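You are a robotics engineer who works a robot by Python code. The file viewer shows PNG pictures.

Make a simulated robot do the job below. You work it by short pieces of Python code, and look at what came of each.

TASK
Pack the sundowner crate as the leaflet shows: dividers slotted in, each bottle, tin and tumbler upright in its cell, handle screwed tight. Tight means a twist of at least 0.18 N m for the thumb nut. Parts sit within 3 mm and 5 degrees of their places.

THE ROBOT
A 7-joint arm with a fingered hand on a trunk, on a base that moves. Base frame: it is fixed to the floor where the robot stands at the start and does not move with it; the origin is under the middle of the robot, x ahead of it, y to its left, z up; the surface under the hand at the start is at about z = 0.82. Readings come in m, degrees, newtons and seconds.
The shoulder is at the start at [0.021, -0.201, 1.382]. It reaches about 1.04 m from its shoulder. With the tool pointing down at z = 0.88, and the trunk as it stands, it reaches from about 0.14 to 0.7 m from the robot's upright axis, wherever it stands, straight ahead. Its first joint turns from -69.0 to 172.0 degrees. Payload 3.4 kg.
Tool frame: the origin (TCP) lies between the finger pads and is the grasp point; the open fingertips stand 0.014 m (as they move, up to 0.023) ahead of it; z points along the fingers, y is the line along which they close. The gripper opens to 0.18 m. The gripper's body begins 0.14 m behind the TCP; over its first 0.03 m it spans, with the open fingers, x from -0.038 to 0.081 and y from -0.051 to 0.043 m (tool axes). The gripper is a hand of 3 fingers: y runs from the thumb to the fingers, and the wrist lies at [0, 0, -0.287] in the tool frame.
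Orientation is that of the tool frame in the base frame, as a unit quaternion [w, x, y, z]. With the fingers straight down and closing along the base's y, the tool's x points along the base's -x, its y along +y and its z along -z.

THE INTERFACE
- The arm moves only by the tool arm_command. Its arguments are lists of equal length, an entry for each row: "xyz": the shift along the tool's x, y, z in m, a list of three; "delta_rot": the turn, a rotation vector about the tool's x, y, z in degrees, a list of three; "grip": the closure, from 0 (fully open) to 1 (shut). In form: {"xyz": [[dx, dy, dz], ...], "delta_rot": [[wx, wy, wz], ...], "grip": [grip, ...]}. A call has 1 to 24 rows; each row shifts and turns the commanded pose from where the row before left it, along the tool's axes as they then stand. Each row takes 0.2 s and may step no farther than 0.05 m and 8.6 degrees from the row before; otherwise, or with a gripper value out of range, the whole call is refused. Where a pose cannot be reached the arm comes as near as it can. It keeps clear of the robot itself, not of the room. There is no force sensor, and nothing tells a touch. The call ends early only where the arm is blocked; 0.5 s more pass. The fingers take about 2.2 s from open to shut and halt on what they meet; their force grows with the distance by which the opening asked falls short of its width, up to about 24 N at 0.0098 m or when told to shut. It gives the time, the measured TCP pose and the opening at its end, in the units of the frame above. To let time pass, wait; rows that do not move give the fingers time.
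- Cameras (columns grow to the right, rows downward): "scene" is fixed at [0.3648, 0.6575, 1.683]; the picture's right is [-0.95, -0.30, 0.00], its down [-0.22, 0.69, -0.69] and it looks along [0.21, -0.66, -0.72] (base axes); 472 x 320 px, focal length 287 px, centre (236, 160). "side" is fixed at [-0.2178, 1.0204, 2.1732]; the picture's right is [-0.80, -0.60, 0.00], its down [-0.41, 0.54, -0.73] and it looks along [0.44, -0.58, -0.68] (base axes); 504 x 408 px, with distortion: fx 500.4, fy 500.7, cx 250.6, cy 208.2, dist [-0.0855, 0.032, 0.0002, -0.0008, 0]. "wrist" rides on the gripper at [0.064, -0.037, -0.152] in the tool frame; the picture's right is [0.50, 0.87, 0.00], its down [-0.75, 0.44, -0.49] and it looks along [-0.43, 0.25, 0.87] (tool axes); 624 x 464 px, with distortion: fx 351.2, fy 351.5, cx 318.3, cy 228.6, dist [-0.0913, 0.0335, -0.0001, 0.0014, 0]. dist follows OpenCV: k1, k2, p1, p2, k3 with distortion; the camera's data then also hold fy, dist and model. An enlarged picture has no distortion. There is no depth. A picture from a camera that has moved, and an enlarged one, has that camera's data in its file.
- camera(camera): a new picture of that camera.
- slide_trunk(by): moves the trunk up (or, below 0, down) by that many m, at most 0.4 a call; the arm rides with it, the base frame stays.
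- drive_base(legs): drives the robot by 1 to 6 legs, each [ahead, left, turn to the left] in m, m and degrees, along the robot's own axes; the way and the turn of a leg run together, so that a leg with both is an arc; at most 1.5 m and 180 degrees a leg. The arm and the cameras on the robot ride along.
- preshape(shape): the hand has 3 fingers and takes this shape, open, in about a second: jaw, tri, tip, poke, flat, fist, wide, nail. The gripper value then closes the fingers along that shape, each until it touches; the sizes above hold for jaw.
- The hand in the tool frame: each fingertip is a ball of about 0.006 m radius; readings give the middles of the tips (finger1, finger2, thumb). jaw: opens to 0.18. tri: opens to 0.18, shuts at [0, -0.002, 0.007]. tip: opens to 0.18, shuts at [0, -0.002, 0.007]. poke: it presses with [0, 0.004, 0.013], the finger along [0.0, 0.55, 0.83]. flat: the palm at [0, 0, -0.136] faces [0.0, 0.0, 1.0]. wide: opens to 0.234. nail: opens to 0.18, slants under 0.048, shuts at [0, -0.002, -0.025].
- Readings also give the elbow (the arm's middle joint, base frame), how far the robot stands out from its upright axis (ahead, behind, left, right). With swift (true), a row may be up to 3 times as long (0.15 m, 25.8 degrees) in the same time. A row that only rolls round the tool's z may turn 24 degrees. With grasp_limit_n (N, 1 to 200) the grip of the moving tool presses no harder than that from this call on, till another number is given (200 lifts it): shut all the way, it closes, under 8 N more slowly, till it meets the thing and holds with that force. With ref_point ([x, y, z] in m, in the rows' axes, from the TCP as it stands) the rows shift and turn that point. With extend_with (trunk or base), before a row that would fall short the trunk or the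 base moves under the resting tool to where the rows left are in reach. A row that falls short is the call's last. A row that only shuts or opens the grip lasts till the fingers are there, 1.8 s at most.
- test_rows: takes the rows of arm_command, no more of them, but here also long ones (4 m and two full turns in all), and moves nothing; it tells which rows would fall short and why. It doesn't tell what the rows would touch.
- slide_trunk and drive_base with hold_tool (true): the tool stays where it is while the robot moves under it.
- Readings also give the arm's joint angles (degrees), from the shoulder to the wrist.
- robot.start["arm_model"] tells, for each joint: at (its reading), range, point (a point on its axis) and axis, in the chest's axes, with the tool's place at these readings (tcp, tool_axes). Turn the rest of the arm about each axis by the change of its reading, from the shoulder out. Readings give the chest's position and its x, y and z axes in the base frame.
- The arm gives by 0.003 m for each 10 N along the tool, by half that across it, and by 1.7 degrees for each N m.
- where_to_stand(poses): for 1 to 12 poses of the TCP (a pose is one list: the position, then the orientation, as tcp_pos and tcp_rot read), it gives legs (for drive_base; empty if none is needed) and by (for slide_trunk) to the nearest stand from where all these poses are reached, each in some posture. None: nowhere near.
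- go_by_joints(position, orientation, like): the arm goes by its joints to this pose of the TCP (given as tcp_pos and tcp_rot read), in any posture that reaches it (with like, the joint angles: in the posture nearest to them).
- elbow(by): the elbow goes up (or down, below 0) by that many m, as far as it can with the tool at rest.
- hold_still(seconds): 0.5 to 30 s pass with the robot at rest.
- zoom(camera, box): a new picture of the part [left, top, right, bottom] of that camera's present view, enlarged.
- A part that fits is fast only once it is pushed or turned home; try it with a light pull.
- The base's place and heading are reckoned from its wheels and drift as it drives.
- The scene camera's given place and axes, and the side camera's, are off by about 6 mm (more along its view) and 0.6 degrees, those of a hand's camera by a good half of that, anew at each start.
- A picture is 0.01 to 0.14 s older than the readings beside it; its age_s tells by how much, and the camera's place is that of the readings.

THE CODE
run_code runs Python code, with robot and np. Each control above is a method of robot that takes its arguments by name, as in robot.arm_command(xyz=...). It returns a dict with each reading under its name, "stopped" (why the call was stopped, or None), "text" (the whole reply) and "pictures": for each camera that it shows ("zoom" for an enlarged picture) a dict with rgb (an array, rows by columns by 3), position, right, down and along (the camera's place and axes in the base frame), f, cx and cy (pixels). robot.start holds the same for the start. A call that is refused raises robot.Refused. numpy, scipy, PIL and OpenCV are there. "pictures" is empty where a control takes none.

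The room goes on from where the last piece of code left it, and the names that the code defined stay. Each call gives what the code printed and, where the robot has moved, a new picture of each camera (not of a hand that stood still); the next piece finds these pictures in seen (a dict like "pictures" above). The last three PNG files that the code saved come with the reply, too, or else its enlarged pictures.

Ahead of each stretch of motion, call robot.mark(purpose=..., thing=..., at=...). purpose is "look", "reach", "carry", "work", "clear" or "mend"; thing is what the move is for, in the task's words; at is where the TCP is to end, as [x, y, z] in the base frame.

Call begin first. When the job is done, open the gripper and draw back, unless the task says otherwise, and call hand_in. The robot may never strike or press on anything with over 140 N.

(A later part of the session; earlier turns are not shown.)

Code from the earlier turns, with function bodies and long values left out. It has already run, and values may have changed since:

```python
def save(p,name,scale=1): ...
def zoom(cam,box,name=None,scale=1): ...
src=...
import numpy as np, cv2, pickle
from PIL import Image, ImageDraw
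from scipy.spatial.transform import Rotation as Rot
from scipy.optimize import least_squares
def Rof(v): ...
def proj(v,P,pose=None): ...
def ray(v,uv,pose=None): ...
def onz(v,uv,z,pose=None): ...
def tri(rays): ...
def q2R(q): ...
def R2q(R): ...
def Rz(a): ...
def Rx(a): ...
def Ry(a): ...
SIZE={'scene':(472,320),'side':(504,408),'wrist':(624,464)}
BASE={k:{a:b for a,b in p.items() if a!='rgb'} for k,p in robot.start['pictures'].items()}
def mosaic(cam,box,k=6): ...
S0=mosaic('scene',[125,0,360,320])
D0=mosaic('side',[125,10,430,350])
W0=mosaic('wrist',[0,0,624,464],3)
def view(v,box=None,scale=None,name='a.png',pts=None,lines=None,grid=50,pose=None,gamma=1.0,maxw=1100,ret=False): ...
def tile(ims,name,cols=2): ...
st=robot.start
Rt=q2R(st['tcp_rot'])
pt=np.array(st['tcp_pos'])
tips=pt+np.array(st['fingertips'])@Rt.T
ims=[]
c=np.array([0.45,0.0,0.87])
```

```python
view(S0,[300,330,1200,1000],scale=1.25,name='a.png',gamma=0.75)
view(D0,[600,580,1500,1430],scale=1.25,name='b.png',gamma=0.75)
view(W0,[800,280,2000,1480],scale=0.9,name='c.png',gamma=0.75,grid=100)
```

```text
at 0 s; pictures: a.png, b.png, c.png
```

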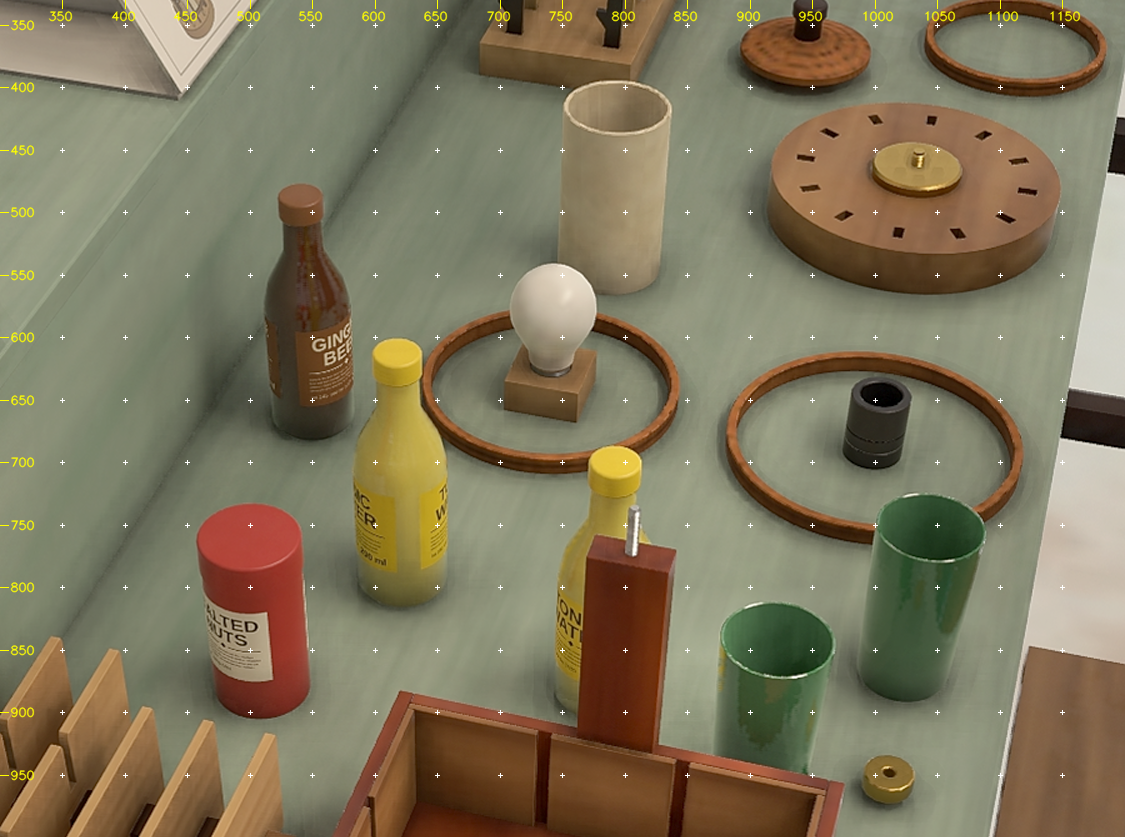

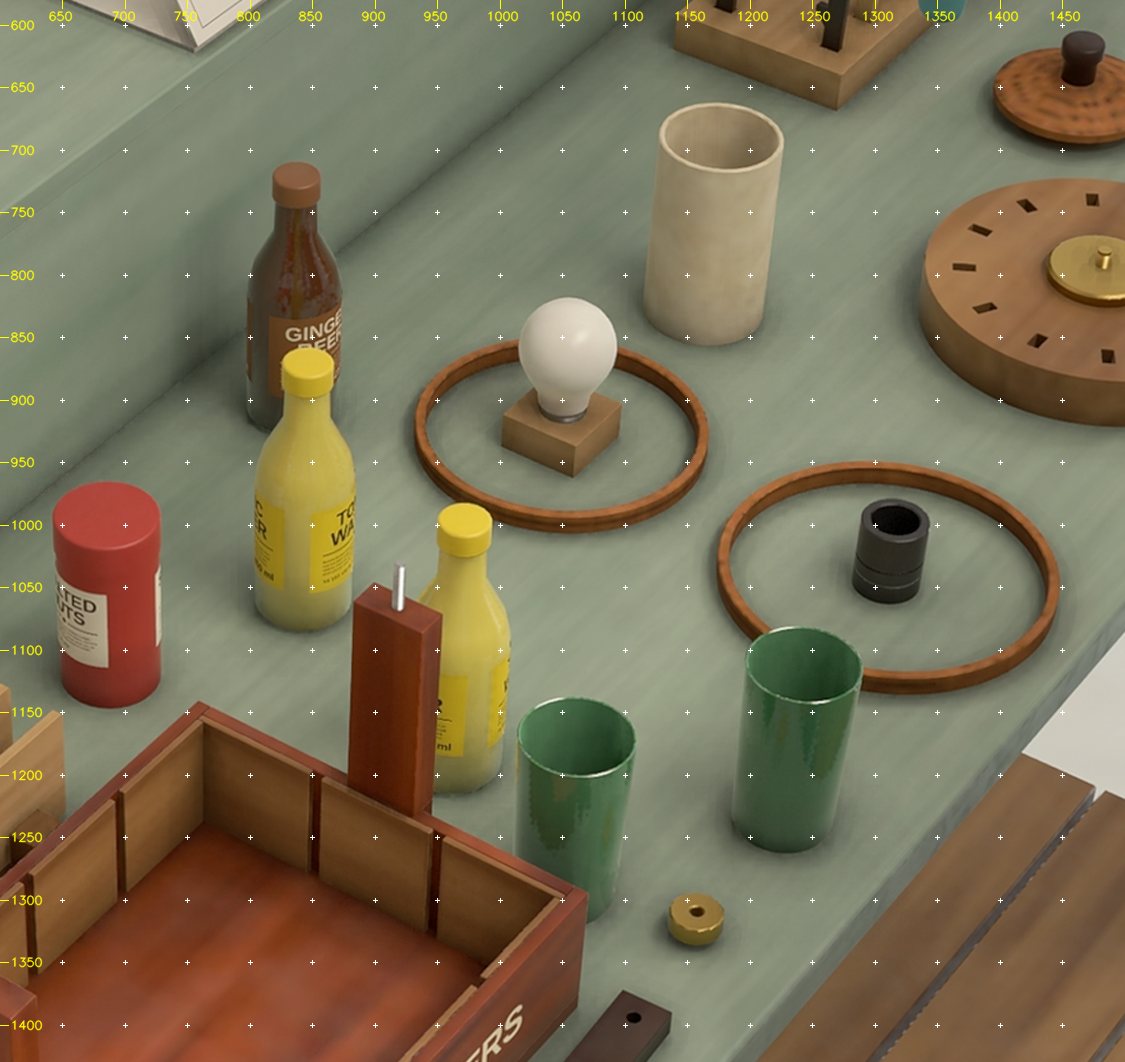

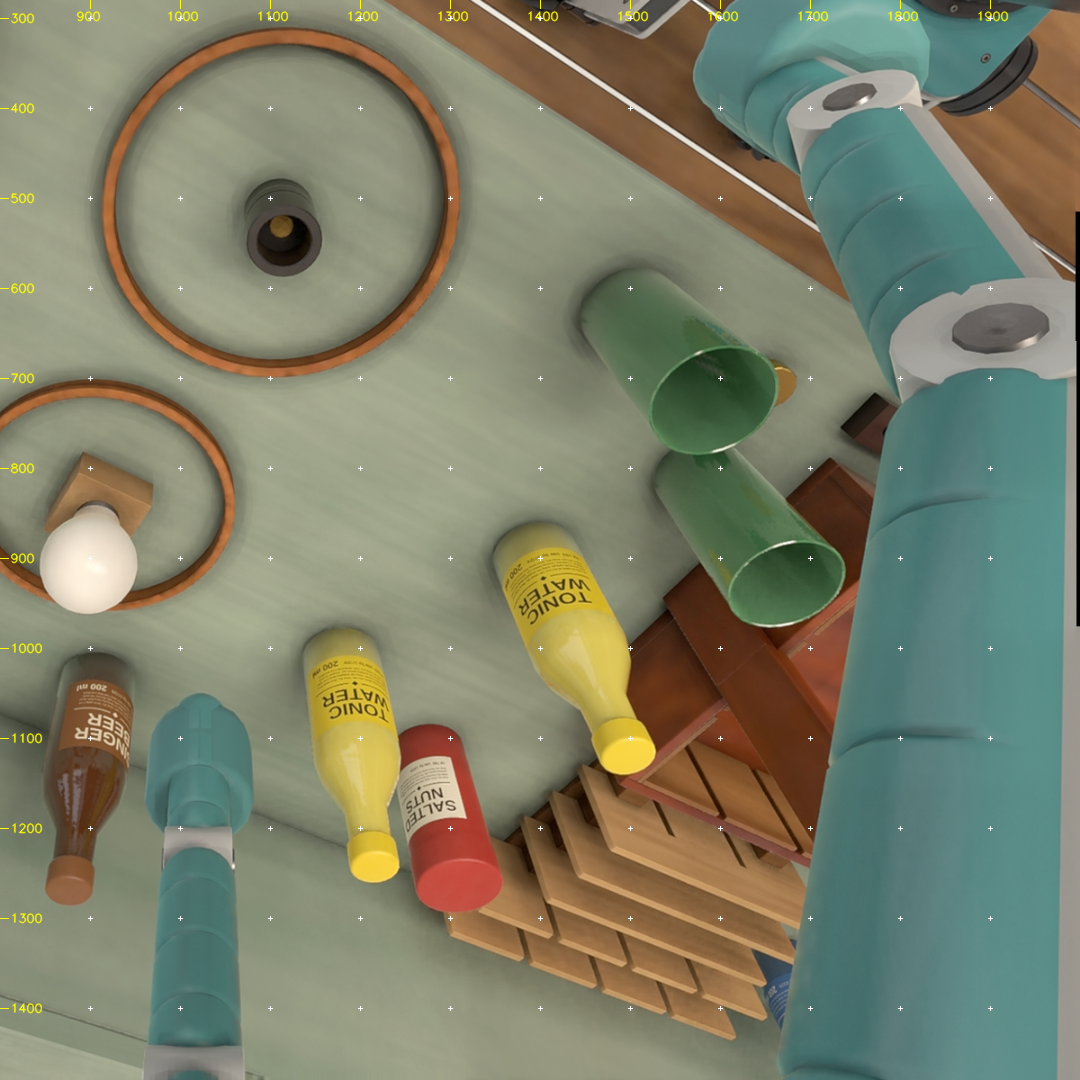

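```python
view(S0,[100,1100,1100,1900],scale=1.2,name='a.png',gamma=0.75)
view(D0,[30,1200,930,2050],scale=1.2,name='b.png',gamma=0.75)
tile([view(S0,[180,820,580,1280],scale=1.8,gamma=0.75,ret=True),view(D0,[220,1010,680,1450],scale=1.8,gamma=0.75,ret=True)],'c.png')
```

```text
at 0 s; pictures: a.png, b.png, c.png
```

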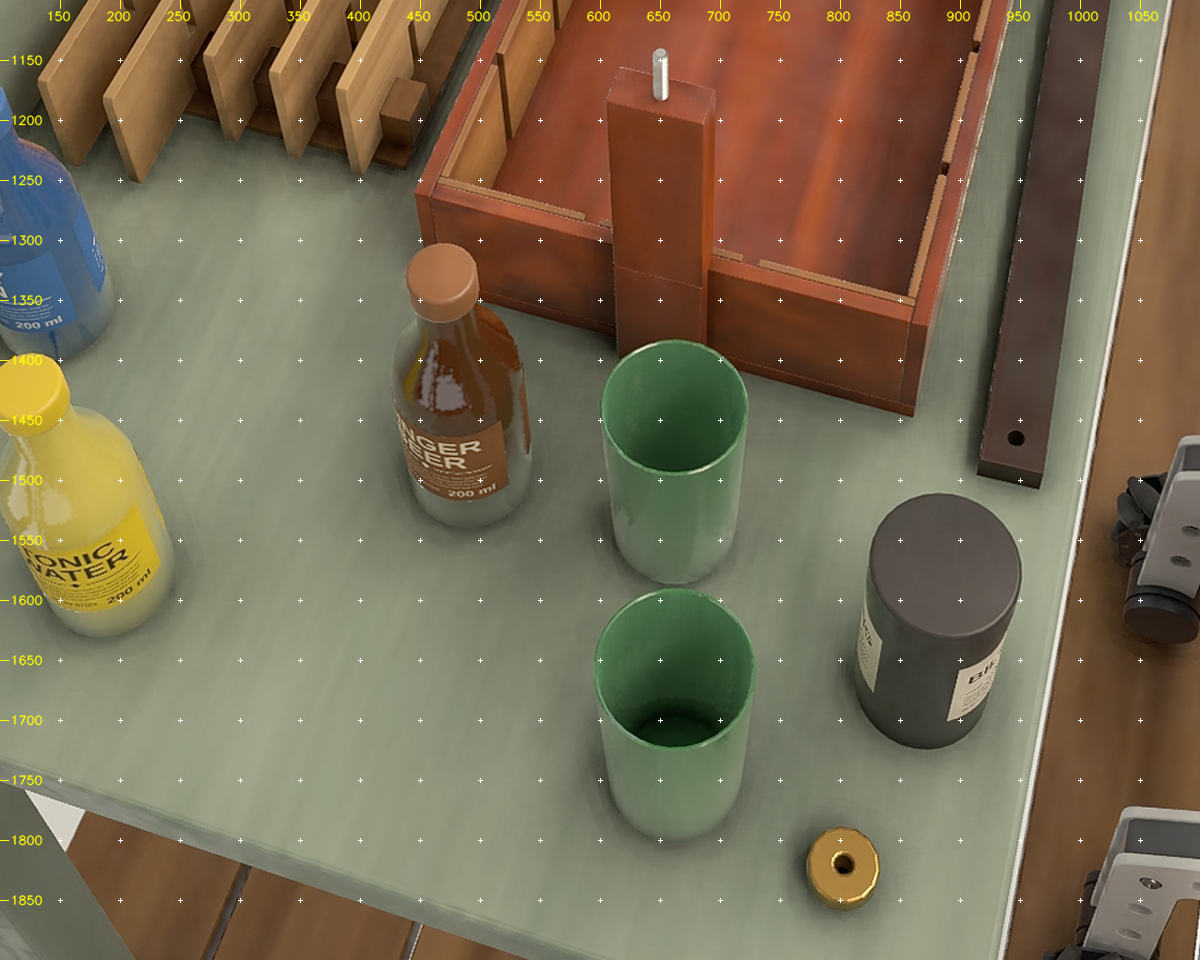

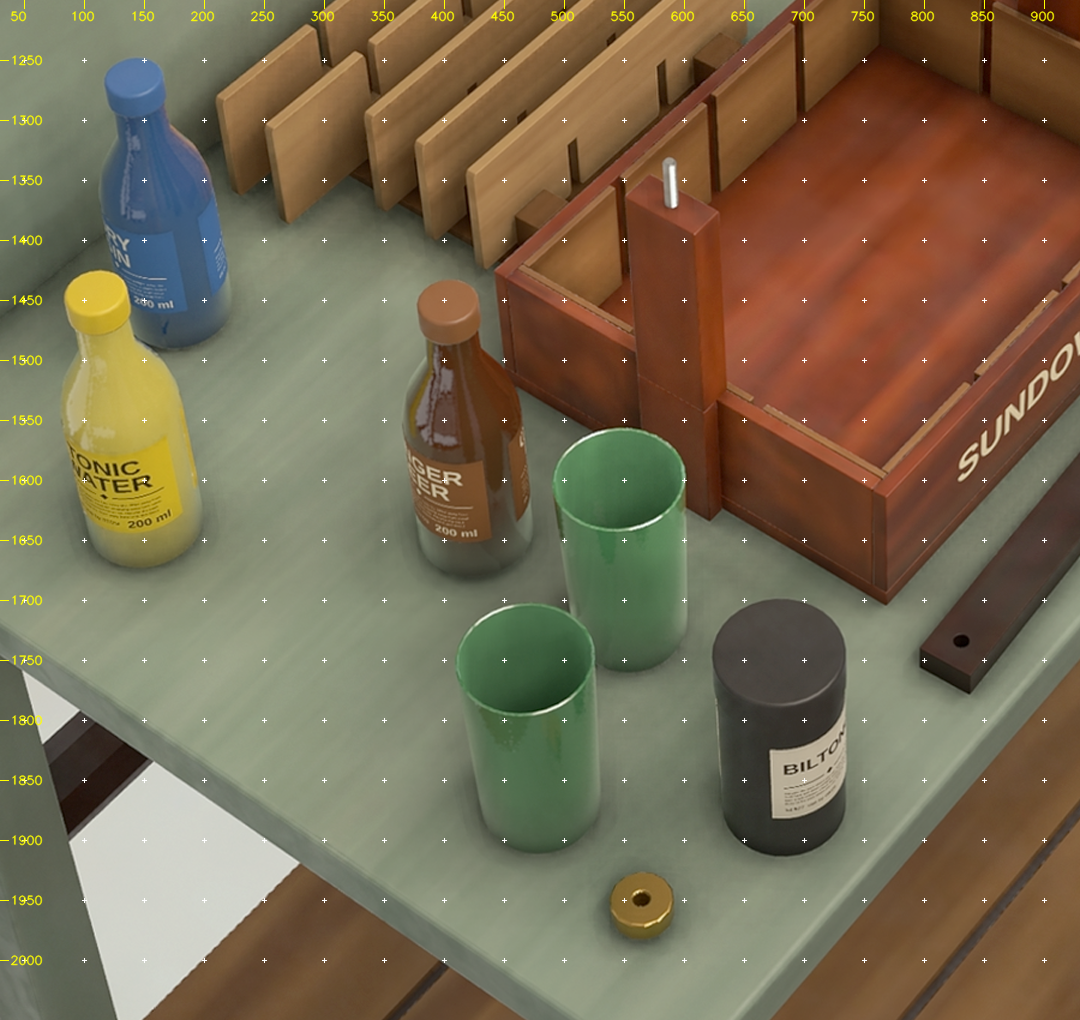

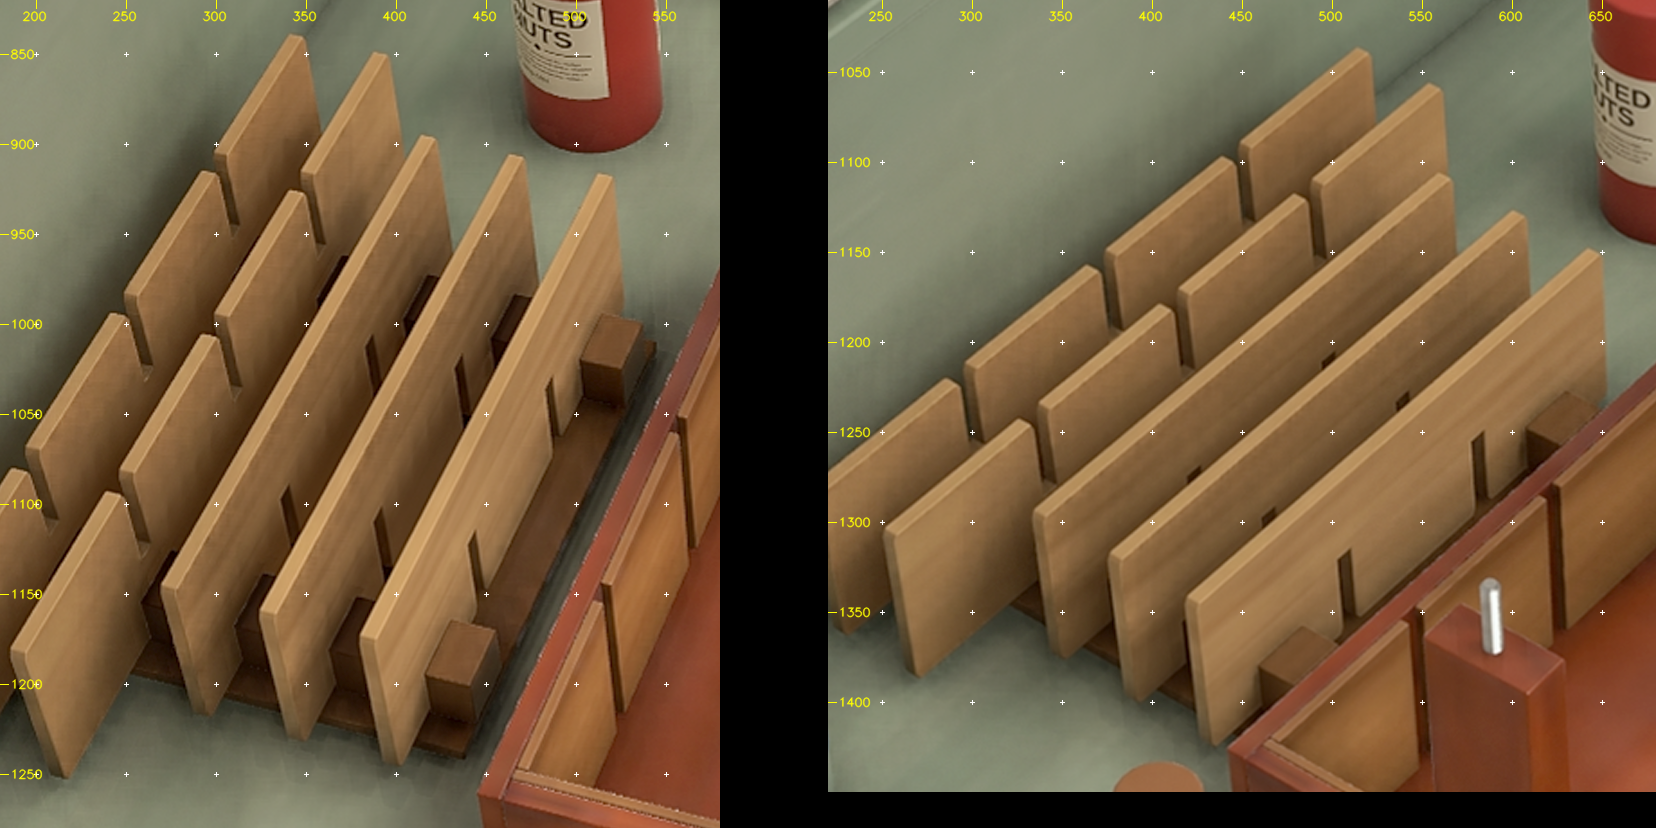

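```python
def cv(o,s): return lambda x,y:(o[0]+(x+0.5)/s,o[1]+(y+0.5)/s)
sa=cv((400,780),1.32); da=cv((400,960),990/740)
sb=cv((300,330),1.25); db=cv((600,580),1.25); wb=cv((800,280),0.9)
sc=cv((100,1100),1.2); dc=cv((30,1200),1.2)
sd=cv((180,820),1.8); dd=cv((220-828/1.8,1010),1.8)
wf=cv((0,0),0.6)
OBS={
 'cr_fR':{'S':sa(291,136),'D':da(481,242)},
 'cr_nR':{'S':sa(759,233),'D':da(896,446)},
 'cr_nL':{'S':sa(628,781),'D':da(496,873)},
 'cr_fL':{'S':sa(60,634),'D':da(57,624)},
 'cr_nLb':{'S':sc(914,416),'D':dc(887,604)},
 'cr_nRb':{'D':da(886,571),'W':wb(831,458)},
 'studL':{'S':sa(330,480),'D':da(251,501)},
 'studR':{'S':sb(634,509),'D':db(400,567)},
 'holeL':{'S':sc(1016,438),'D':dc(961,641)},
 'holeR':{'S':sa(808,340),'D':db(633,1018)},
 'nutL':{'S':sc(843,863),'D':dc(641,898)},
 'nutR':{'S':sb(889,772),'D':db(696,911)},
 'tumA':{'S':sb(929,528),'D':db(804,665),'W':wb(714,400)},
 'tumB':{'S':sb(777,639),'D':db(576,737),'W':wb(786,583)},
 'tumC':{'S':sc(674,406),'D':dc(619,479)},
 'tumD':{'S':sc(674,667),'D':dc(525,659)},
 'red':{'S':sb(249,537),'D':db(106,515),'W':wb(459,884)},
 'black':{'S':sc(945,565),'D':dc(779,652)},
 'yelA':{'S':sb(397,353),'D':db(307,364),'W':wb(374,866)},
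 'yelB':{'S':sb(614,462),'D':db(464,519),'W':wb(627,753)},
 'brA':{'S':sb(300,196),'D':db(296,177),'W':wb(69,888)},
 'brB':{'S':sc(441,272),'D':dc(448,301)},
 'blue':{'D':dc(134,78),'S':(72,1160)},
 'yelC':{'S':sc(30,385),'D':dc(97,292)},
 'bulb':{'S':sb(553,304),'D':db(567,346),'W':wb(89,565)},
 'sock':{'S':sb(880,394),'D':db(895,519),'W':wb(284,238)},
 'shade':{'S':sb(617,107),'D':db(721,137),'W':wf(333,505)},
 'lampstud':{'S':sb(919,152),'D':db(1104,251),'W':wf(271,144)},
 'L1R':{'S':sd(296,37),'D':dd(1363,50),'W':wb(451,934)},
 'L2R':{'S':sd(381,54),'D':dd(1435,87)},
 'S1R':{'S':sd(428,137),'D':dd(1445,175),'W':wb(544,897)},
 'S2R':{'S':sd(516,156),'D':dd(1519,213),'W':wb(581,876)},
 'S3R':{'S':sd(605,176),'D':dd(1594,251),'W':wb(613,850)},
 'L1L':{'S':sc(44,81),'D':dc(221,98),'W':wb(734,1036)},
 'L2L':{'S':sd(19,650),'D':dd(891,532),'W':wb(765,1016)},
 'S1L':{'S':sd(169,587),'D':dd(1039,515),'W':wb(765,983)},
 'S2L':{'S':sd(269,611),'D':dd(1115,557)},
 'S3L':{'S':sd(368,634),'D':dd(1192,601)},
}
del OBS['blue']['S']
VW={'S':S0,'D':D0,'W':W0}
def posed(v,x):
    return (Rot.from_rotvec(x[:3]).as_matrix()@Rof(v), np.array(v['position'])+x[3:6])
names=[n for n in OBS if len(OBS[n])>1]
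P0=np.array([tri([ray(VW[k],u) for k,u in OBS[n].items()])[0] for n in names])
def res(x):
    r=[]; ps={k:posed(VW[k],x[6*i:6*i+6]) for i,k in enumerate('SDW')}
    P=x[18:].reshape(-1,3)
    for n,p in zip(names,P):
        for k,u in OBS[n].items(): r+=list((proj(VW[k],p,ps[k])[0]-u)/1.0)
    for i,s in enumerate([1,1,0.55]):
        r+=list(x[6*i:6*i+3]/np.radians(0.4*s))+list(x[6*i+3:6*i+6]/(0.005*s))
    ix={n:i for i,n in enumerate(names)}
    for grp in (['cr_fR','cr_nR','cr_nL','cr_fL'],['tumA','tumB','tumC','tumD'],['yelA','yelB','yelC','brA','brB'],['nutL','nutR'],['studL','studR'],['holeL','holeR'],['red','black'],['cr_nLb','cr_nRb']):
        z=np.array([P[ix[g],2] for g in grp]); r+=list((z-z.mean())/0.0005)
    r.append((P[ix['cr_nLb'],2]-0.82)/0.005)
    return np.array(r)
s=least_squares(res,np.r_[np.zeros(18),P0.ravel()],loss='soft_l1',x_scale=0.001)
print(s.cost,np.degrees(s.x[:18].reshape(3,6)[:,:3]),s.x[:18].reshape(3,6)[:,3:])
PT=dict(zip(names,s.x[18:].reshape(-1,3)))
POSE={k:posed(VW[k],s.x[6*i:6*i+6]) for i,k in enumerate('SDW')}
for n in names: print(n,PT[n],{k:np.round(proj(VW[k],PT[n],POSE[k])[0]-u,1).tolist() for k,u in OBS[n].items()})
```

```text
25.986350559822803 [[-0.0545 -0.2043 -0.1321]
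 [ 0.2083  0.0707 -0.0483]
 [-0.2914 -0.1505  0.0886]] [[ 0.0027  0.0012 -0.0027]
 [-0.0018  0.0014 -0.0025]
 [-0.0002 -0.0008  0.0002]]
cr_fR [ 0.6389 -0.1045  0.905 ] {'S': [0.5, -0.4], 'D': [-0.6, 0.2]}
cr_nR [ 0.4071 -0.1067  0.9051] {'S': [-0.2, -0.5], 'D': [0.1, 0.6]}
cr_nL [0.4028 0.1969 0.9051] {'S': [-0.2, -0.8], 'D': [-0.0, 1.4]}
cr_fL [0.6363 0.1998 0.905 ] {'S': [0.5, 0.2], 'D': [-0.5, -0.5]}
cr_nLb [0.4037 0.1971 0.8261] {'S': [-0.3, -0.2], 'D': [0.2, 0.4]}
cr_nRb [ 0.4065 -0.1058  0.8261] {'D': [-1.0, -0.6], 'W': [0.3, -1.0]}
studL [0.5209 0.1988 1.0496] {'S': [-0.2, 0.5], 'D': [0.4, -0.4]}
studR [ 0.5233 -0.1082  1.0496] {'S': [0.2, 1.1], 'D': [-0.0, -1.5]}
holeL [0.3578 0.202  0.8403] {'S': [-0.1, 0.2], 'D': [0.1, -0.2]}
holeR [ 0.3743 -0.105   0.8403] {'S': [-0.1, 0.5], 'D': [0.2, -0.4]}
nutL [0.3873 0.394  0.8401] {'S': [0.1, 0.1], 'D': [-0.0, -0.1]}
nutR [ 0.3883 -0.186   0.8402] {'S': [-0.1, -0.1], 'D': [0.1, 0.2]}
tumA [ 0.3952 -0.2835  0.9323] {'S': [0.9, -0.1], 'D': [-0.7, -0.1], 'W': [-0.1, -0.0]}
tumB [ 0.4567 -0.1703  0.9325] {'S': [-0.2, 0.6], 'D': [0.2, -0.2], 'W': [-0.1, -0.1]}
tumC [0.4907 0.2785 0.9324] {'S': [0.0, -0.2], 'D': [-0.1, 0.2]}
tumD [0.4597 0.3769 0.9323] {'S': [0.2, 0.2], 'D': [-0.1, -0.4]}
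red [ 0.7446 -0.1642  0.9354] {'S': [-0.1, -0.4], 'D': [0.2, 0.7], 'W': [-0.1, 0.3]}
black [0.3744 0.3118 0.9354] {'S': [0.1, -0.3], 'D': [-0.2, 0.4]}
yelA [ 0.6969 -0.2755  0.9892] {'S': [-0.9, -0.1], 'D': [0.0, -0.8], 'W': [0.5, -1.1]}
yelB [ 0.558  -0.2172  0.9892] {'S': [0.1, -0.3], 'D': [0.1, 0.7], 'W': [-0.2, 0.2]}
brA [ 0.8033 -0.4123  0.9889] {'S': [0.3, 0.4], 'D': [0.4, -0.1], 'W': [-0.1, 0.9]}
brB [0.5838 0.2803 0.9892] {'S': [-0.1, 0.0], 'D': [0.1, 0.0]}
yelC [0.7111 0.3699 0.9892] {'S': [-0.8, -0.2], 'D': [1.0, 0.7]}
bulb [ 0.662  -0.4825  0.8943] {'S': [-0.0, 1.6], 'D': [0.3, -0.8], 'W': [-0.0, 0.1]}
sock [ 0.4472 -0.4852  0.8694] {'S': [0.9, 0.2], 'D': [0.8, 0.6], 'W': [-0.5, 1.3]}
shade [ 0.6634 -0.6429  0.9486] {'S': [0.3, 0.4], 'D': [0.3, 0.6], 'W': [-0.3, 0.5]}
lampstud [ 0.4707 -0.775   0.8757] {'S': [-1.1, -0.5], 'D': [-0.1, -0.1], 'W': [0.2, -0.4]}
L1R [ 0.8315 -0.0939  0.9006] {'S': [-0.1, -1.3], 'D': [-0.5, 0.1], 'W': [0.4, -0.9]}
L2R [ 0.7974 -0.0947  0.8995] {'S': [-0.0, -0.2], 'D': [-0.0, 0.2]}
S1R [ 0.7644 -0.0606  0.8982] {'S': [-0.3, -0.7], 'D': [-0.2, 0.1], 'W': [0.3, -0.5]}
S2R [ 0.7286 -0.0581  0.9012] {'S': [-0.0, -0.6], 'D': [-0.9, -0.3], 'W': [0.5, -1.4]}
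S3R [ 0.6949 -0.0586  0.9009] {'S': [-0.2, -1.0], 'D': [-0.8, -0.2], 'W': [0.6, -2.5]}
L1L [0.8277 0.1911 0.9005] {'S': [0.3, -0.1], 'D': [0.0, 0.7], 'W': [-0.5, 1.1]}
L2L [0.794  0.1908 0.9005] {'S': [0.5, 0.3], 'D': [0.1, 0.3], 'W': [-0.6, 1.4]}
S1L [0.7602 0.1552 0.9008] {'S': [0.6, 0.8], 'D': [0.1, -0.1], 'W': [-0.6, 1.0]}
S2L [0.7264 0.1546 0.9011] {'S': [-0.2, 0.4], 'D': [0.3, -0.4]}
S3L [0.6936 0.153  0.8995] {'S': [-0.3, 1.1], 'D': [0.6, -0.9]}
at 0 s; pictures: none, as the robot has not moved
```

```python
src2=r'''
def box(lo,hi,R=None,t=None):
    lo=np.array(lo,float); hi=np.array(hi,float); a=np.minimum(lo,hi); b=np.maximum(lo,hi)
    R=np.eye(3) if R is None else R; t=np.zeros(3) if t is None else np.array(t)
    return (R@((a+b)/2)+t,R,(b-a)/2)
_E=[(np.array(a),np.array(b)) for a,b in
    [((-1,s,u),(1,s,u)) for s in(-1,1) for u in(-1,1)]+[((s,-1,u),(s,1,u)) for s in(-1,1) for u in(-1,1)]+[((s,u,-1),(s,u,1)) for s in(-1,1) for u in(-1,1)]]
_EA=np.array([e[0] for e in _E],float); _EB=np.array([e[1] for e in _E],float)
def bedges(bs):
    return np.concatenate([np.stack([c+(_EA*h)@R.T,c+(_EB*h)@R.T],1) for c,R,h in bs])
def occluded(P,cam,bs,caps=(),eps=0.0003):
    occ=np.zeros(len(P),bool)
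    for c,R,h in bs:
        o=(P-c)@R; d=(cam-P)@R; hh=np.maximum(h-eps,1e-5)
        d=np.where(np.abs(d)<1e-9,1e-9,d)
        t1=(-hh-o)/d; t2=(hh-o)/d
        tn=np.minimum(t1,t2).max(1); tf=np.maximum(t1,t2).min(1)
        occ|=(tn<tf)&(tf>0)&(tn<1)
    for a,b,r in caps:
        n=max(2,int(np.linalg.norm(b-a)/(r*0.5))+1)
        d=cam-P; L2=(d*d).sum(1)
        for s in np.linspace(0,1,n):
            q=a+(b-a)*s; t=(((q-P)*d).sum(1)/L2).clip(0,1)
            occ|=np.linalg.norm(P+d*t[:,None]-q,axis=1)<r
    return occ
def fimg(v):
    if '_f' not in v:
        v['_f']=cv2.GaussianBlur((v['rgb'].astype(np.float32)/255)**0.7*255,(0,0),0.7)
    return v['_f']
def search(v,uv,nrm,rng,thr=2.5,half=3):
    F=fimg(v); H,W=F.shape[:2]
    tg=np.c_[-nrm[:,1],nrm[:,0]]
    s=np.arange(-rng-1.5,rng+1.51,0.5); a=np.arange(-half,half+1,1.0)
    if len(uv)==0: return np.zeros(0),np.zeros(0,bool),np.zeros(0)
    acc=0
    for k in a:
        X=uv[:,None,:]+nrm[:,None,:]*s[None,:,None]+tg[:,None,:]*k-0.5
        acc=acc+cv2.remap(F,X[...,0].astype(np.float32),X[...,1].astype(np.float32),cv2.INTER_LINEAR,borderMode=cv2.BORDER_REPLICATE)
    pr=acc/len(a)
    g=np.linalg.norm(pr[:,2:]-pr[:,:-2],axis=2); ss=s[1:-1]
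    pk=(g[:,1:-1]>=g[:,:-2])&(g[:,1:-1]>=g[:,2:])
    sc=np.where(pk,g[:,1:-1]*np.exp(-0.5*(ss[1:-1]/(0.6*rng))**2),0)
    i=sc.argmax(1)+1; j=np.arange(len(uv))
    a0,a1,a2=g[j,i-1],g[j,i],g[j,i+1]
    off=ss[i]+0.5*(0.5*(a0-a2)/np.minimum(a0-2*a1+a2,-1e-6)).clip(-0.5,0.5)
    ok=(a1>thr)&(sc.max(1)>0)&(np.abs(off)<rng)&(uv[:,0]>8)&(uv[:,0]<W-8)&(uv[:,1]>8)&(uv[:,1]<H-8)&(pr.sum(2).min(1)>1)
    return off,ok,a1
def samples(E,step=0.004,margin=0.002):
    idx=[];ts=[]
    for i,(a,b) in enumerate(E):
        L=np.linalg.norm(b-a)
        if L<=2*margin+1e-4: idx.append(i); ts.append(0.5); continue
        n=max(1,int((L-2*margin)/step)+1)
        for t in (np.linspace(margin/L,1-margin/L,n) if n>1 else [0.5]): idx.append(i); ts.append(t)
    return np.array(idx),np.array(ts)
def match(v,pose,E,bs,rng,caps=(),step=0.004,thr=2.5,mask=None):
    idx,ts=samples(E,step)
    P=E[idx,0]+(E[idx,1]-E[idx,0])*ts[:,None]
    dirs=E[idx,1]-E[idx,0]; dirs/=np.linalg.norm(dirs,axis=1)[:,None]
    vis=~occluded(P,pose[1],bs,caps)&(((P-pose[1])@pose[0])[:,2]>0.03)
    uv=proj(v,P,pose); H,W=v['rgb'].shape[:2]
    vis&=(uv[:,0]>8)&(uv[:,0]<W-8)&(uv[:,1]>8)&(uv[:,1]<H-8)
    if mask is not None:
        ii=uv.astype(int).clip([0,0],[W-1,H-1]); vis&=~mask[ii[:,1],ii[:,0]]
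    idx,ts,P,dirs,uv=idx[vis],ts[vis],P[vis],dirs[vis],uv[vis]
    tg=proj(v,P+dirs*1e-4,pose)-uv if len(P) else np.zeros((0,2)); tg/=np.linalg.norm(tg,axis=1)[:,None]+1e-12
    n=np.c_[tg[:,1],-tg[:,0]]
    off,ok,g=search(v,uv,n,rng,thr)
    return dict(idx=idx[ok],ts=ts[ok],n=n[ok],q=(uv+n*off[:,None])[ok],g=g[ok],nvis=int(vis.sum()))
def mres(v,pose,E,m):
    if len(m['idx'])==0: return np.zeros(0)
    P=E[m['idx'],0]+(E[m['idx'],1]-E[m['idx'],0])*m['ts'][:,None]
    return ((proj(v,P,pose)-m['q'])*m['n']).sum(1)
def vislines(E,cam,bs,caps=(),col=(0,255,255),step=0.002):
    out=[]
    idx,ts=samples(E,step,0.0)
    P=E[idx,0]+(E[idx,1]-E[idx,0])*ts[:,None]
    vis=~occluded(P,cam,bs,caps)
    for k in range(len(P)-1):
        if vis[k] and vis[k+1] and idx[k]==idx[k+1] and k%2==0: out.append(([P[k],P[k+1]],col))
    return out
def circ(c,r,n=36,R=None):
    a=np.linspace(0,2*np.pi,n+1); p=np.c_[r*np.cos(a),r*np.sin(a),0*a]
    if R is not None: p=p@R.T
    return p+np.array(c)
def poly(p): p=np.array(p); return np.stack([p[:-1],p[1:]],1)
'''
open('lib2.py','w').write(src2); exec(src2)
CR=dict(x=0.5213,y=0.0464,z=0.826,yaw=0.6,ax=0.116,ay=0.152,h=0.079,tw=0.008,tf=0.008,tl=0.004,hl=0.076,g=0.008,px=0.0715,py=0.0715,pw=0.022,pi=0.144,po=0.164,ph=0.197,sy=0.1535,sh=0.2236)
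def crate(c):
    R=Rz(c['yaw']); t=np.array([c['x'],c['y'],c['z']]); B=lambda a,b:box(a,b,R,t)
    ax,ay,h,tw,tf,tl,hl,g,px,py=[c[k] for k in 'ax ay h tw tf tl hl g px py'.split()]
    ix,iy=ax-tw,ay-tw; jx,jy=ix-tl,iy-tl
    bs=[B((-ax,-ay,0),(ax,ay,tf))]
    E=[]
    def rect(a,b,z): return [((-a,-b,z),(a,-b,z)),((a,-b,z),(a,b,z)),((a,b,z),(-a,b,z)),((-a,b,z),(-a,-b,z))]
    E+=rect(ax,ay,h)+rect(ax,ay,0)+rect(ix,iy,h)
    for s in(-1,1):
        bs+=[B((s*ix,-ay,0),(s*ax,ay,h)),B((-ax,s*iy,0),(ax,s*ay,h))]
        for u in(-1,1): E.append(((s*ax,u*ay,0),(s*ax,u*ay,h)))
    lin=[]
    for s in(-1,1):
        for a,b in[(-iy,-py-g/2),(-py+g/2,-g/2),(g/2,py-g/2),(py+g/2,iy)]: lin.append(B((s*jx,a,tf),(s*ix,b,hl)))
        for a,b in[(-ix,-px/2-g/2),(-px/2+g/2,px/2-g/2),(px/2+g/2,ix)]: lin.append(B((a,s*jy,tf),(b,s*iy,hl)))
    posts=[B((-c['pw'],s*c['pi'],h),(c['pw'],s*c['po'],c['ph'])) for s in(-1,1)]
    low=[B((-c['pw'],s*ay,0),(c['pw'],s*c['po'],h)) for s in(-1,1)]
    E=np.array(E,float)@R.T+t
    Ep=bedges(posts); Ep=Ep[np.tile(np.array([0,1,0,1,0,1,0,1,1,1,1,1],bool),2)]
    El=bedges(lin)
    keep=np.array([([0,1,0,1,1,1,1,1,1,1,1,1] if (k%7)<4 else [1,1,1,1,0,1,0,1,1,1,1,1]) for k in range(14)],bool).ravel()
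    return np.concatenate([E,El[keep],Ep]),bs+lin+posts+low
E,bs=crate(CR)
view(S0,[400,700,1100,1500],name='a.png',gamma=0.75,lines=vislines(E,POSE['S'][1],bs),pose=POSE['S'],grid=0,scale=1.6)
view(D0,[400,1000,1120,1730],name='b.png',gamma=0.75,lines=vislines(E,POSE['D'][1],bs),pose=POSE['D'],grid=0,scale=1.6)
```

```text
at 0 s; pictures: a.png, b.png
```

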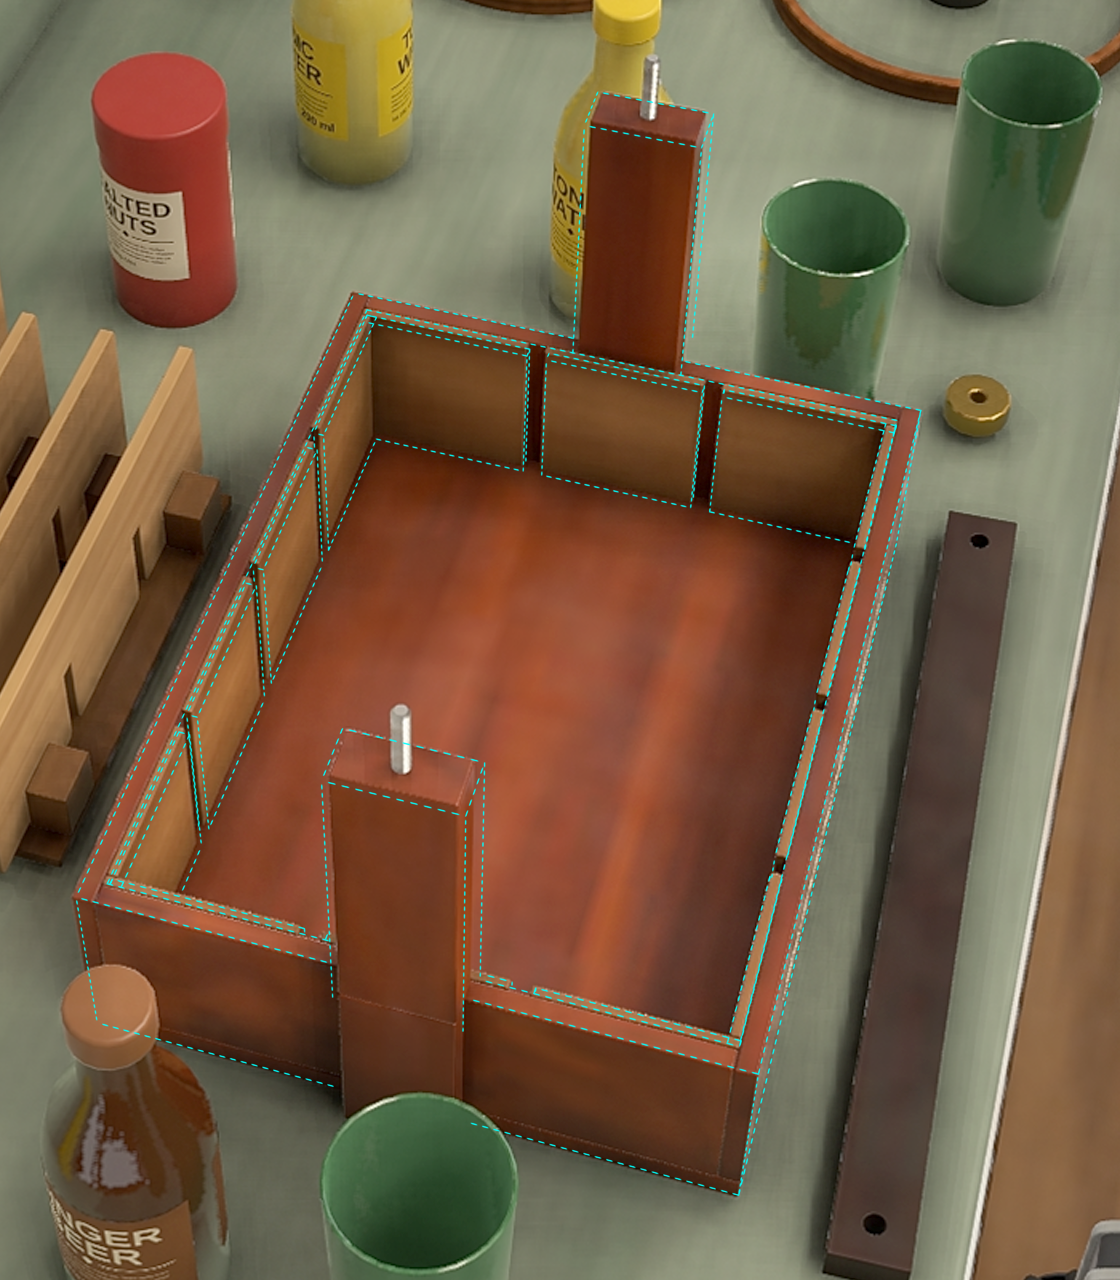

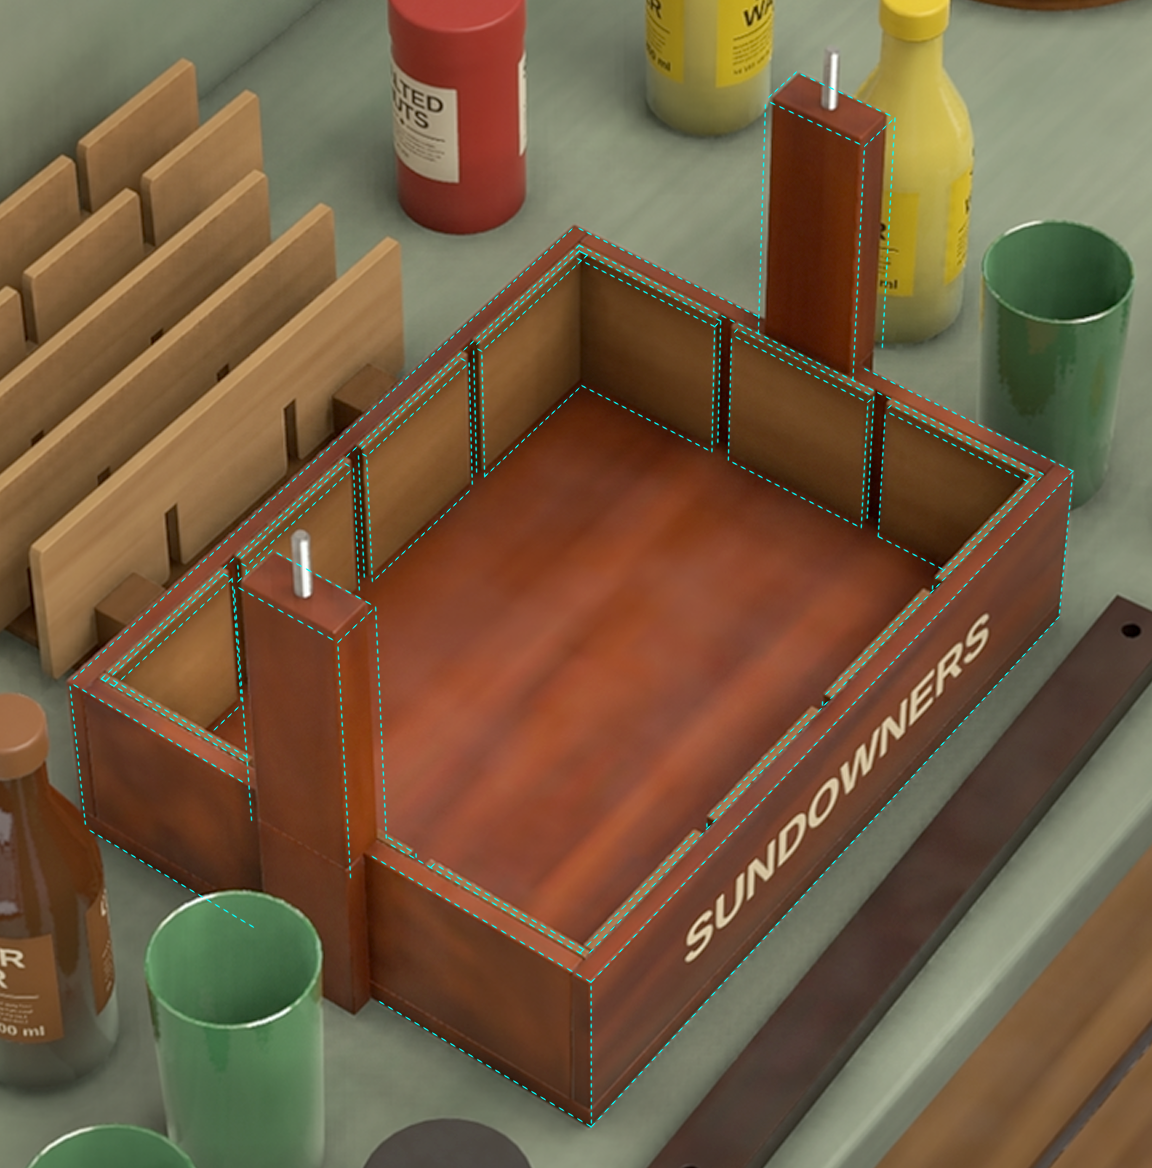

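```python
def fit(model,par,free,views,rngs=(4,3,2,2),extra=(),prior=None,step=0.004,verbose=True,fs=0.5):
    # views: list of (view,pose,caps)
    par=dict(par); p0=dict(par)
    sc=np.array([0.2 if k in('yaw','rx','ry','rz') else 0.001 for k in free])
    for rng in rngs:
        E,bs=model(par)
        ms=[match(v,ps,E,list(bs)+list(extra),rng*v.get('rs',1),caps,step) for v,ps,caps in views]
        def f(x):
            p=dict(par); p.update(zip(free,x*sc)); E,_=model(p)
            r=[mres(v,ps,E,m)/v.get('rs',1) for (v,ps,_),m in zip(views,ms)]
            r.append(np.array([(p[k]-p0[k])/((prior or {}).get(k,s*5)) for k,s in zip(free,sc)]))
            return np.concatenate(r)
        s=least_squares(f,np.array([par[k] for k in free])/sc,loss='cauchy',f_scale=fs)
        par.update(zip(free,(s.x*sc).tolist()))
    if verbose:
        E,_=model(par); cov=np.sqrt(np.diag(np.linalg.pinv(s.jac.T@s.jac)))*sc*0.5
        print('  n/med px:',[(len(m['idx']),round(float(np.median(np.abs(mres(v,ps,E,m)))),2) if len(m['idx']) else 0) for (v,ps,_),m in zip(views,ms)])
        print('  ',{k:(round(par[k],4),round(float(c),4)) for k,c in zip(free,cov)})
    return par
FV=[(S0,POSE['S'],()),(D0,POSE['D'],())]
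CR['pw']=0.020
CR=fit(crate,CR,'x y z yaw ax ay h tw tf tl hl g px py pw pi po ph'.split(),FV)
def pose6(p):
    return Rz(p['yaw'])@Rx(p.get('rx',0))@Ry(p.get('ry',0)), np.array([p['x'],p['y'],p['z']])
def divider(p):
    # local: x thickness, y length, z up, origin at the middle of the top edge
    R,t=pose6(p); L,H,T,g,sd=p['L']/2,p['H'],p['T']/2,p['g']/2,p['sd']
    long=p['long']; cs=[-p['p'],0,p['p']] if long else [-p['p']/2,p['p']/2]
    if long:
        o=[(-L,-H),(-L,0)]
        for c in cs: o+=[(c-g,0),(c-g,-sd),(c+g,-sd),(c+g,0)]
        o+=[(L,0),(L,-H),(-L,-H)]
    else:
        o=[(-L,0),(-L,-H)]
        for c in cs: o+=[(c-g,-H),(c-g,-H+sd),(c+g,-H+sd),(c+g,-H)]
        o+=[(L,-H),(L,0),(-L,0)]
    o=np.array(o); E=np.concatenate([poly(np.c_[np.full(len(o),s*T),o]) for s in(-1,1)]+[np.stack([np.c_[np.full(len(o)-1,-T),o[:-1]],np.c_[np.full(len(o)-1,T),o[:-1]]],1)])
    ys=[-L]+[c+s*g for c in cs for s in(-1,1)]+[L]
    bs=[box((-T,ys[2*i],-H),(T,ys[2*i+1],0),R,t) for i in range(len(cs)+1)]
    bs.append(box((-T,-L,-H),(T,L,-sd),R,t) if long else box((-T,-L,-H+sd),(T,L,0),R,t))
    return E@R.T+t,bs
DV={}
for n in ['L1','L2','S1','S2','S3']:
    a,b=PT[n+'R'],PT[n+'L']; c=(a+b)/2
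    DV[n]=dict(x=c[0],y=c[1],z=0.9005,yaw=0.75,rx=0,ry=0,L=0.286 if n[0]=='L' else 0.2145,H=0.068,T=0.006,g=0.007,sd=0.034,p=0.0715,long=n[0]=='L')
for n in DV:
    ex=crate(CR)[1]+[b for m in DV if m!=n for b in divider(DV[m])[1]]
    print(n); DV[n]=fit(divider,DV[n],'x y z yaw L H T g sd p'.split(),FV,extra=ex,step=0.003)
def handle(p):
    R,t=pose6(p); b=box((-p['W']/2,-p['L']/2,-p['H']),(p['W']/2,p['L']/2,0),R,t)
    E=[bedges([b])]+[poly(circ((0,s*p['sy'],0),p['r'],12))@R.T+t for s in(-1,1)]
    return np.concatenate(E),[b]
c=(PT['holeL']+PT['holeR'])/2
HD=dict(x=c[0],y=c[1],z=0.840,yaw=3.08,W=0.028,L=0.335,H=0.014,sy=0.1537,r=0.0038)
HD=fit(handle,HD,'x y z yaw W L H sy r'.split(),FV,extra=crate(CR)[1])
allb=crate(CR)[1]+[b for m in DV for b in divider(DV[m])[1]]
EE=np.concatenate([divider(DV[m])[0] for m in DV])
tile([view(S0,[120,820,580,1280],scale=1.9,gamma=0.75,ret=True,grid=0,pose=POSE['S'],lines=vislines(EE,POSE['S'][1],allb)),view(D0,[200,1010,680,1450],scale=1.9,gamma=0.75,ret=True,grid=0,pose=POSE['D'],lines=vislines(EE,POSE['D'][1],allb))],'a.png')
tile([view(S0,[170,1130,430,1270],scale=5,gamma=0.6,ret=True,grid=0),view(D0,[200,1270,460,1430],scale=5,gamma=0.6,ret=True,grid=0)],'b.png',1)
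```

```text
n/med px: [(1530, 0.27), (1424, 0.26)]
   {'x': (0.5219, 0.0), 'y': (0.0461, 0.0), 'z': (0.8258, 0.0001), 'yaw': (0.5583, 0.0057), 'ax': (0.1166, 0.0), 'ay': (0.1526, 0.0), 'h': (0.0789, 0.0001), 'tw': (0.008, 0.0), 'tf': (0.0098, 0.0001), 'tl': (0.0033, 0.0), 'hl': (0.0745, 0.0001), 'g': (0.0071, 0.0001), 'px': (0.0719, 0.0001), 'py': (0.0721, 0.0001), 'pw': (0.0197, 0.0), 'pi': (0.1454, 0.0001), 'po': (0.1625, 0.0001), 'ph': (0.1983, 0.0001)}
L1
  n/med px: [(341, 0.11), (347, 0.15)]
   {'x': (0.8305, 0.0001), 'y': (0.0485, 0.0001), 'z': (0.8997, 0.0002), 'yaw': (0.5515, 0.0146), 'L': (0.2874, 0.0002), 'H': (0.0687, 0.0002), 'T': (0.0059, 0.0), 'g': (0.0069, 0.0001), 'sd': (0.0349, 0.0003), 'p': (0.072, 0.0001)}
L2
  n/med px: [(356, 0.1), (360, 0.14)]
   {'x': (0.7964, 0.0001), 'y': (0.0482, 0.0001), 'z': (0.8999, 0.0001), 'yaw': (0.5336, 0.0144), 'L': (0.2873, 0.0002), 'H': (0.0688, 0.0001), 'T': (0.0058, 0.0), 'g': (0.007, 0.0001), 'sd': (0.0357, 0.0003), 'p': (0.0719, 0.0001)}
S1
  n/med px: [(263, 0.09), (225, 0.12)]
   {'x': (0.7623, 0.0001), 'y': (0.048, 0.0001), 'z': (0.8999, 0.0002), 'yaw': (0.5302, 0.0205), 'L': (0.2153, 0.0002), 'H': (0.0688, 0.0002), 'T': (0.0058, 0.0), 'g': (0.0071, 0.0002), 'sd': (0.0352, 0.0003), 'p': (0.0719, 0.0002)}
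S2
  n/med px: [(297, 0.09), (227, 0.1)]
   {'x': (0.7283, 0.0001), 'y': (0.0477, 0.0001), 'z': (0.8999, 0.0001), 'yaw': (0.5297, 0.0201), 'L': (0.215, 0.0002), 'H': (0.0683, 0.0002), 'T': (0.0058, 0.0), 'g': (0.0071, 0.0002), 'sd': (0.0348, 0.0003), 'p': (0.0719, 0.0002)}
S3
  n/med px: [(308, 0.11), (324, 0.11)]
   {'x': (0.6942, 0.0001), 'y': (0.0475, 0.0001), 'z': (0.8999, 0.0001), 'yaw': (0.5272, 0.0187), 'L': (0.2152, 0.0002), 'H': (0.0686, 0.0001), 'T': (0.0059, 0.0), 'g': (0.0068, 0.0001), 'sd': (0.0353, 0.0003), 'p': (0.072, 0.0001)}
  n/med px: [(302, 0.21), (300, 0.17)]
   {'x': (0.3665, 0.0), 'y': (0.0479, 0.0001), 'z': (0.8394, 0.0001), 'yaw': (3.0487, 0.0102), 'W': (0.028, 0.0), 'L': (0.3353, 0.0002), 'H': (0.0139, 0.0001), 'sy': (0.1539, 0.0001), 'r': (0.0035, 0.0001)}
at 0 s; pictures: a.png, b.png
```

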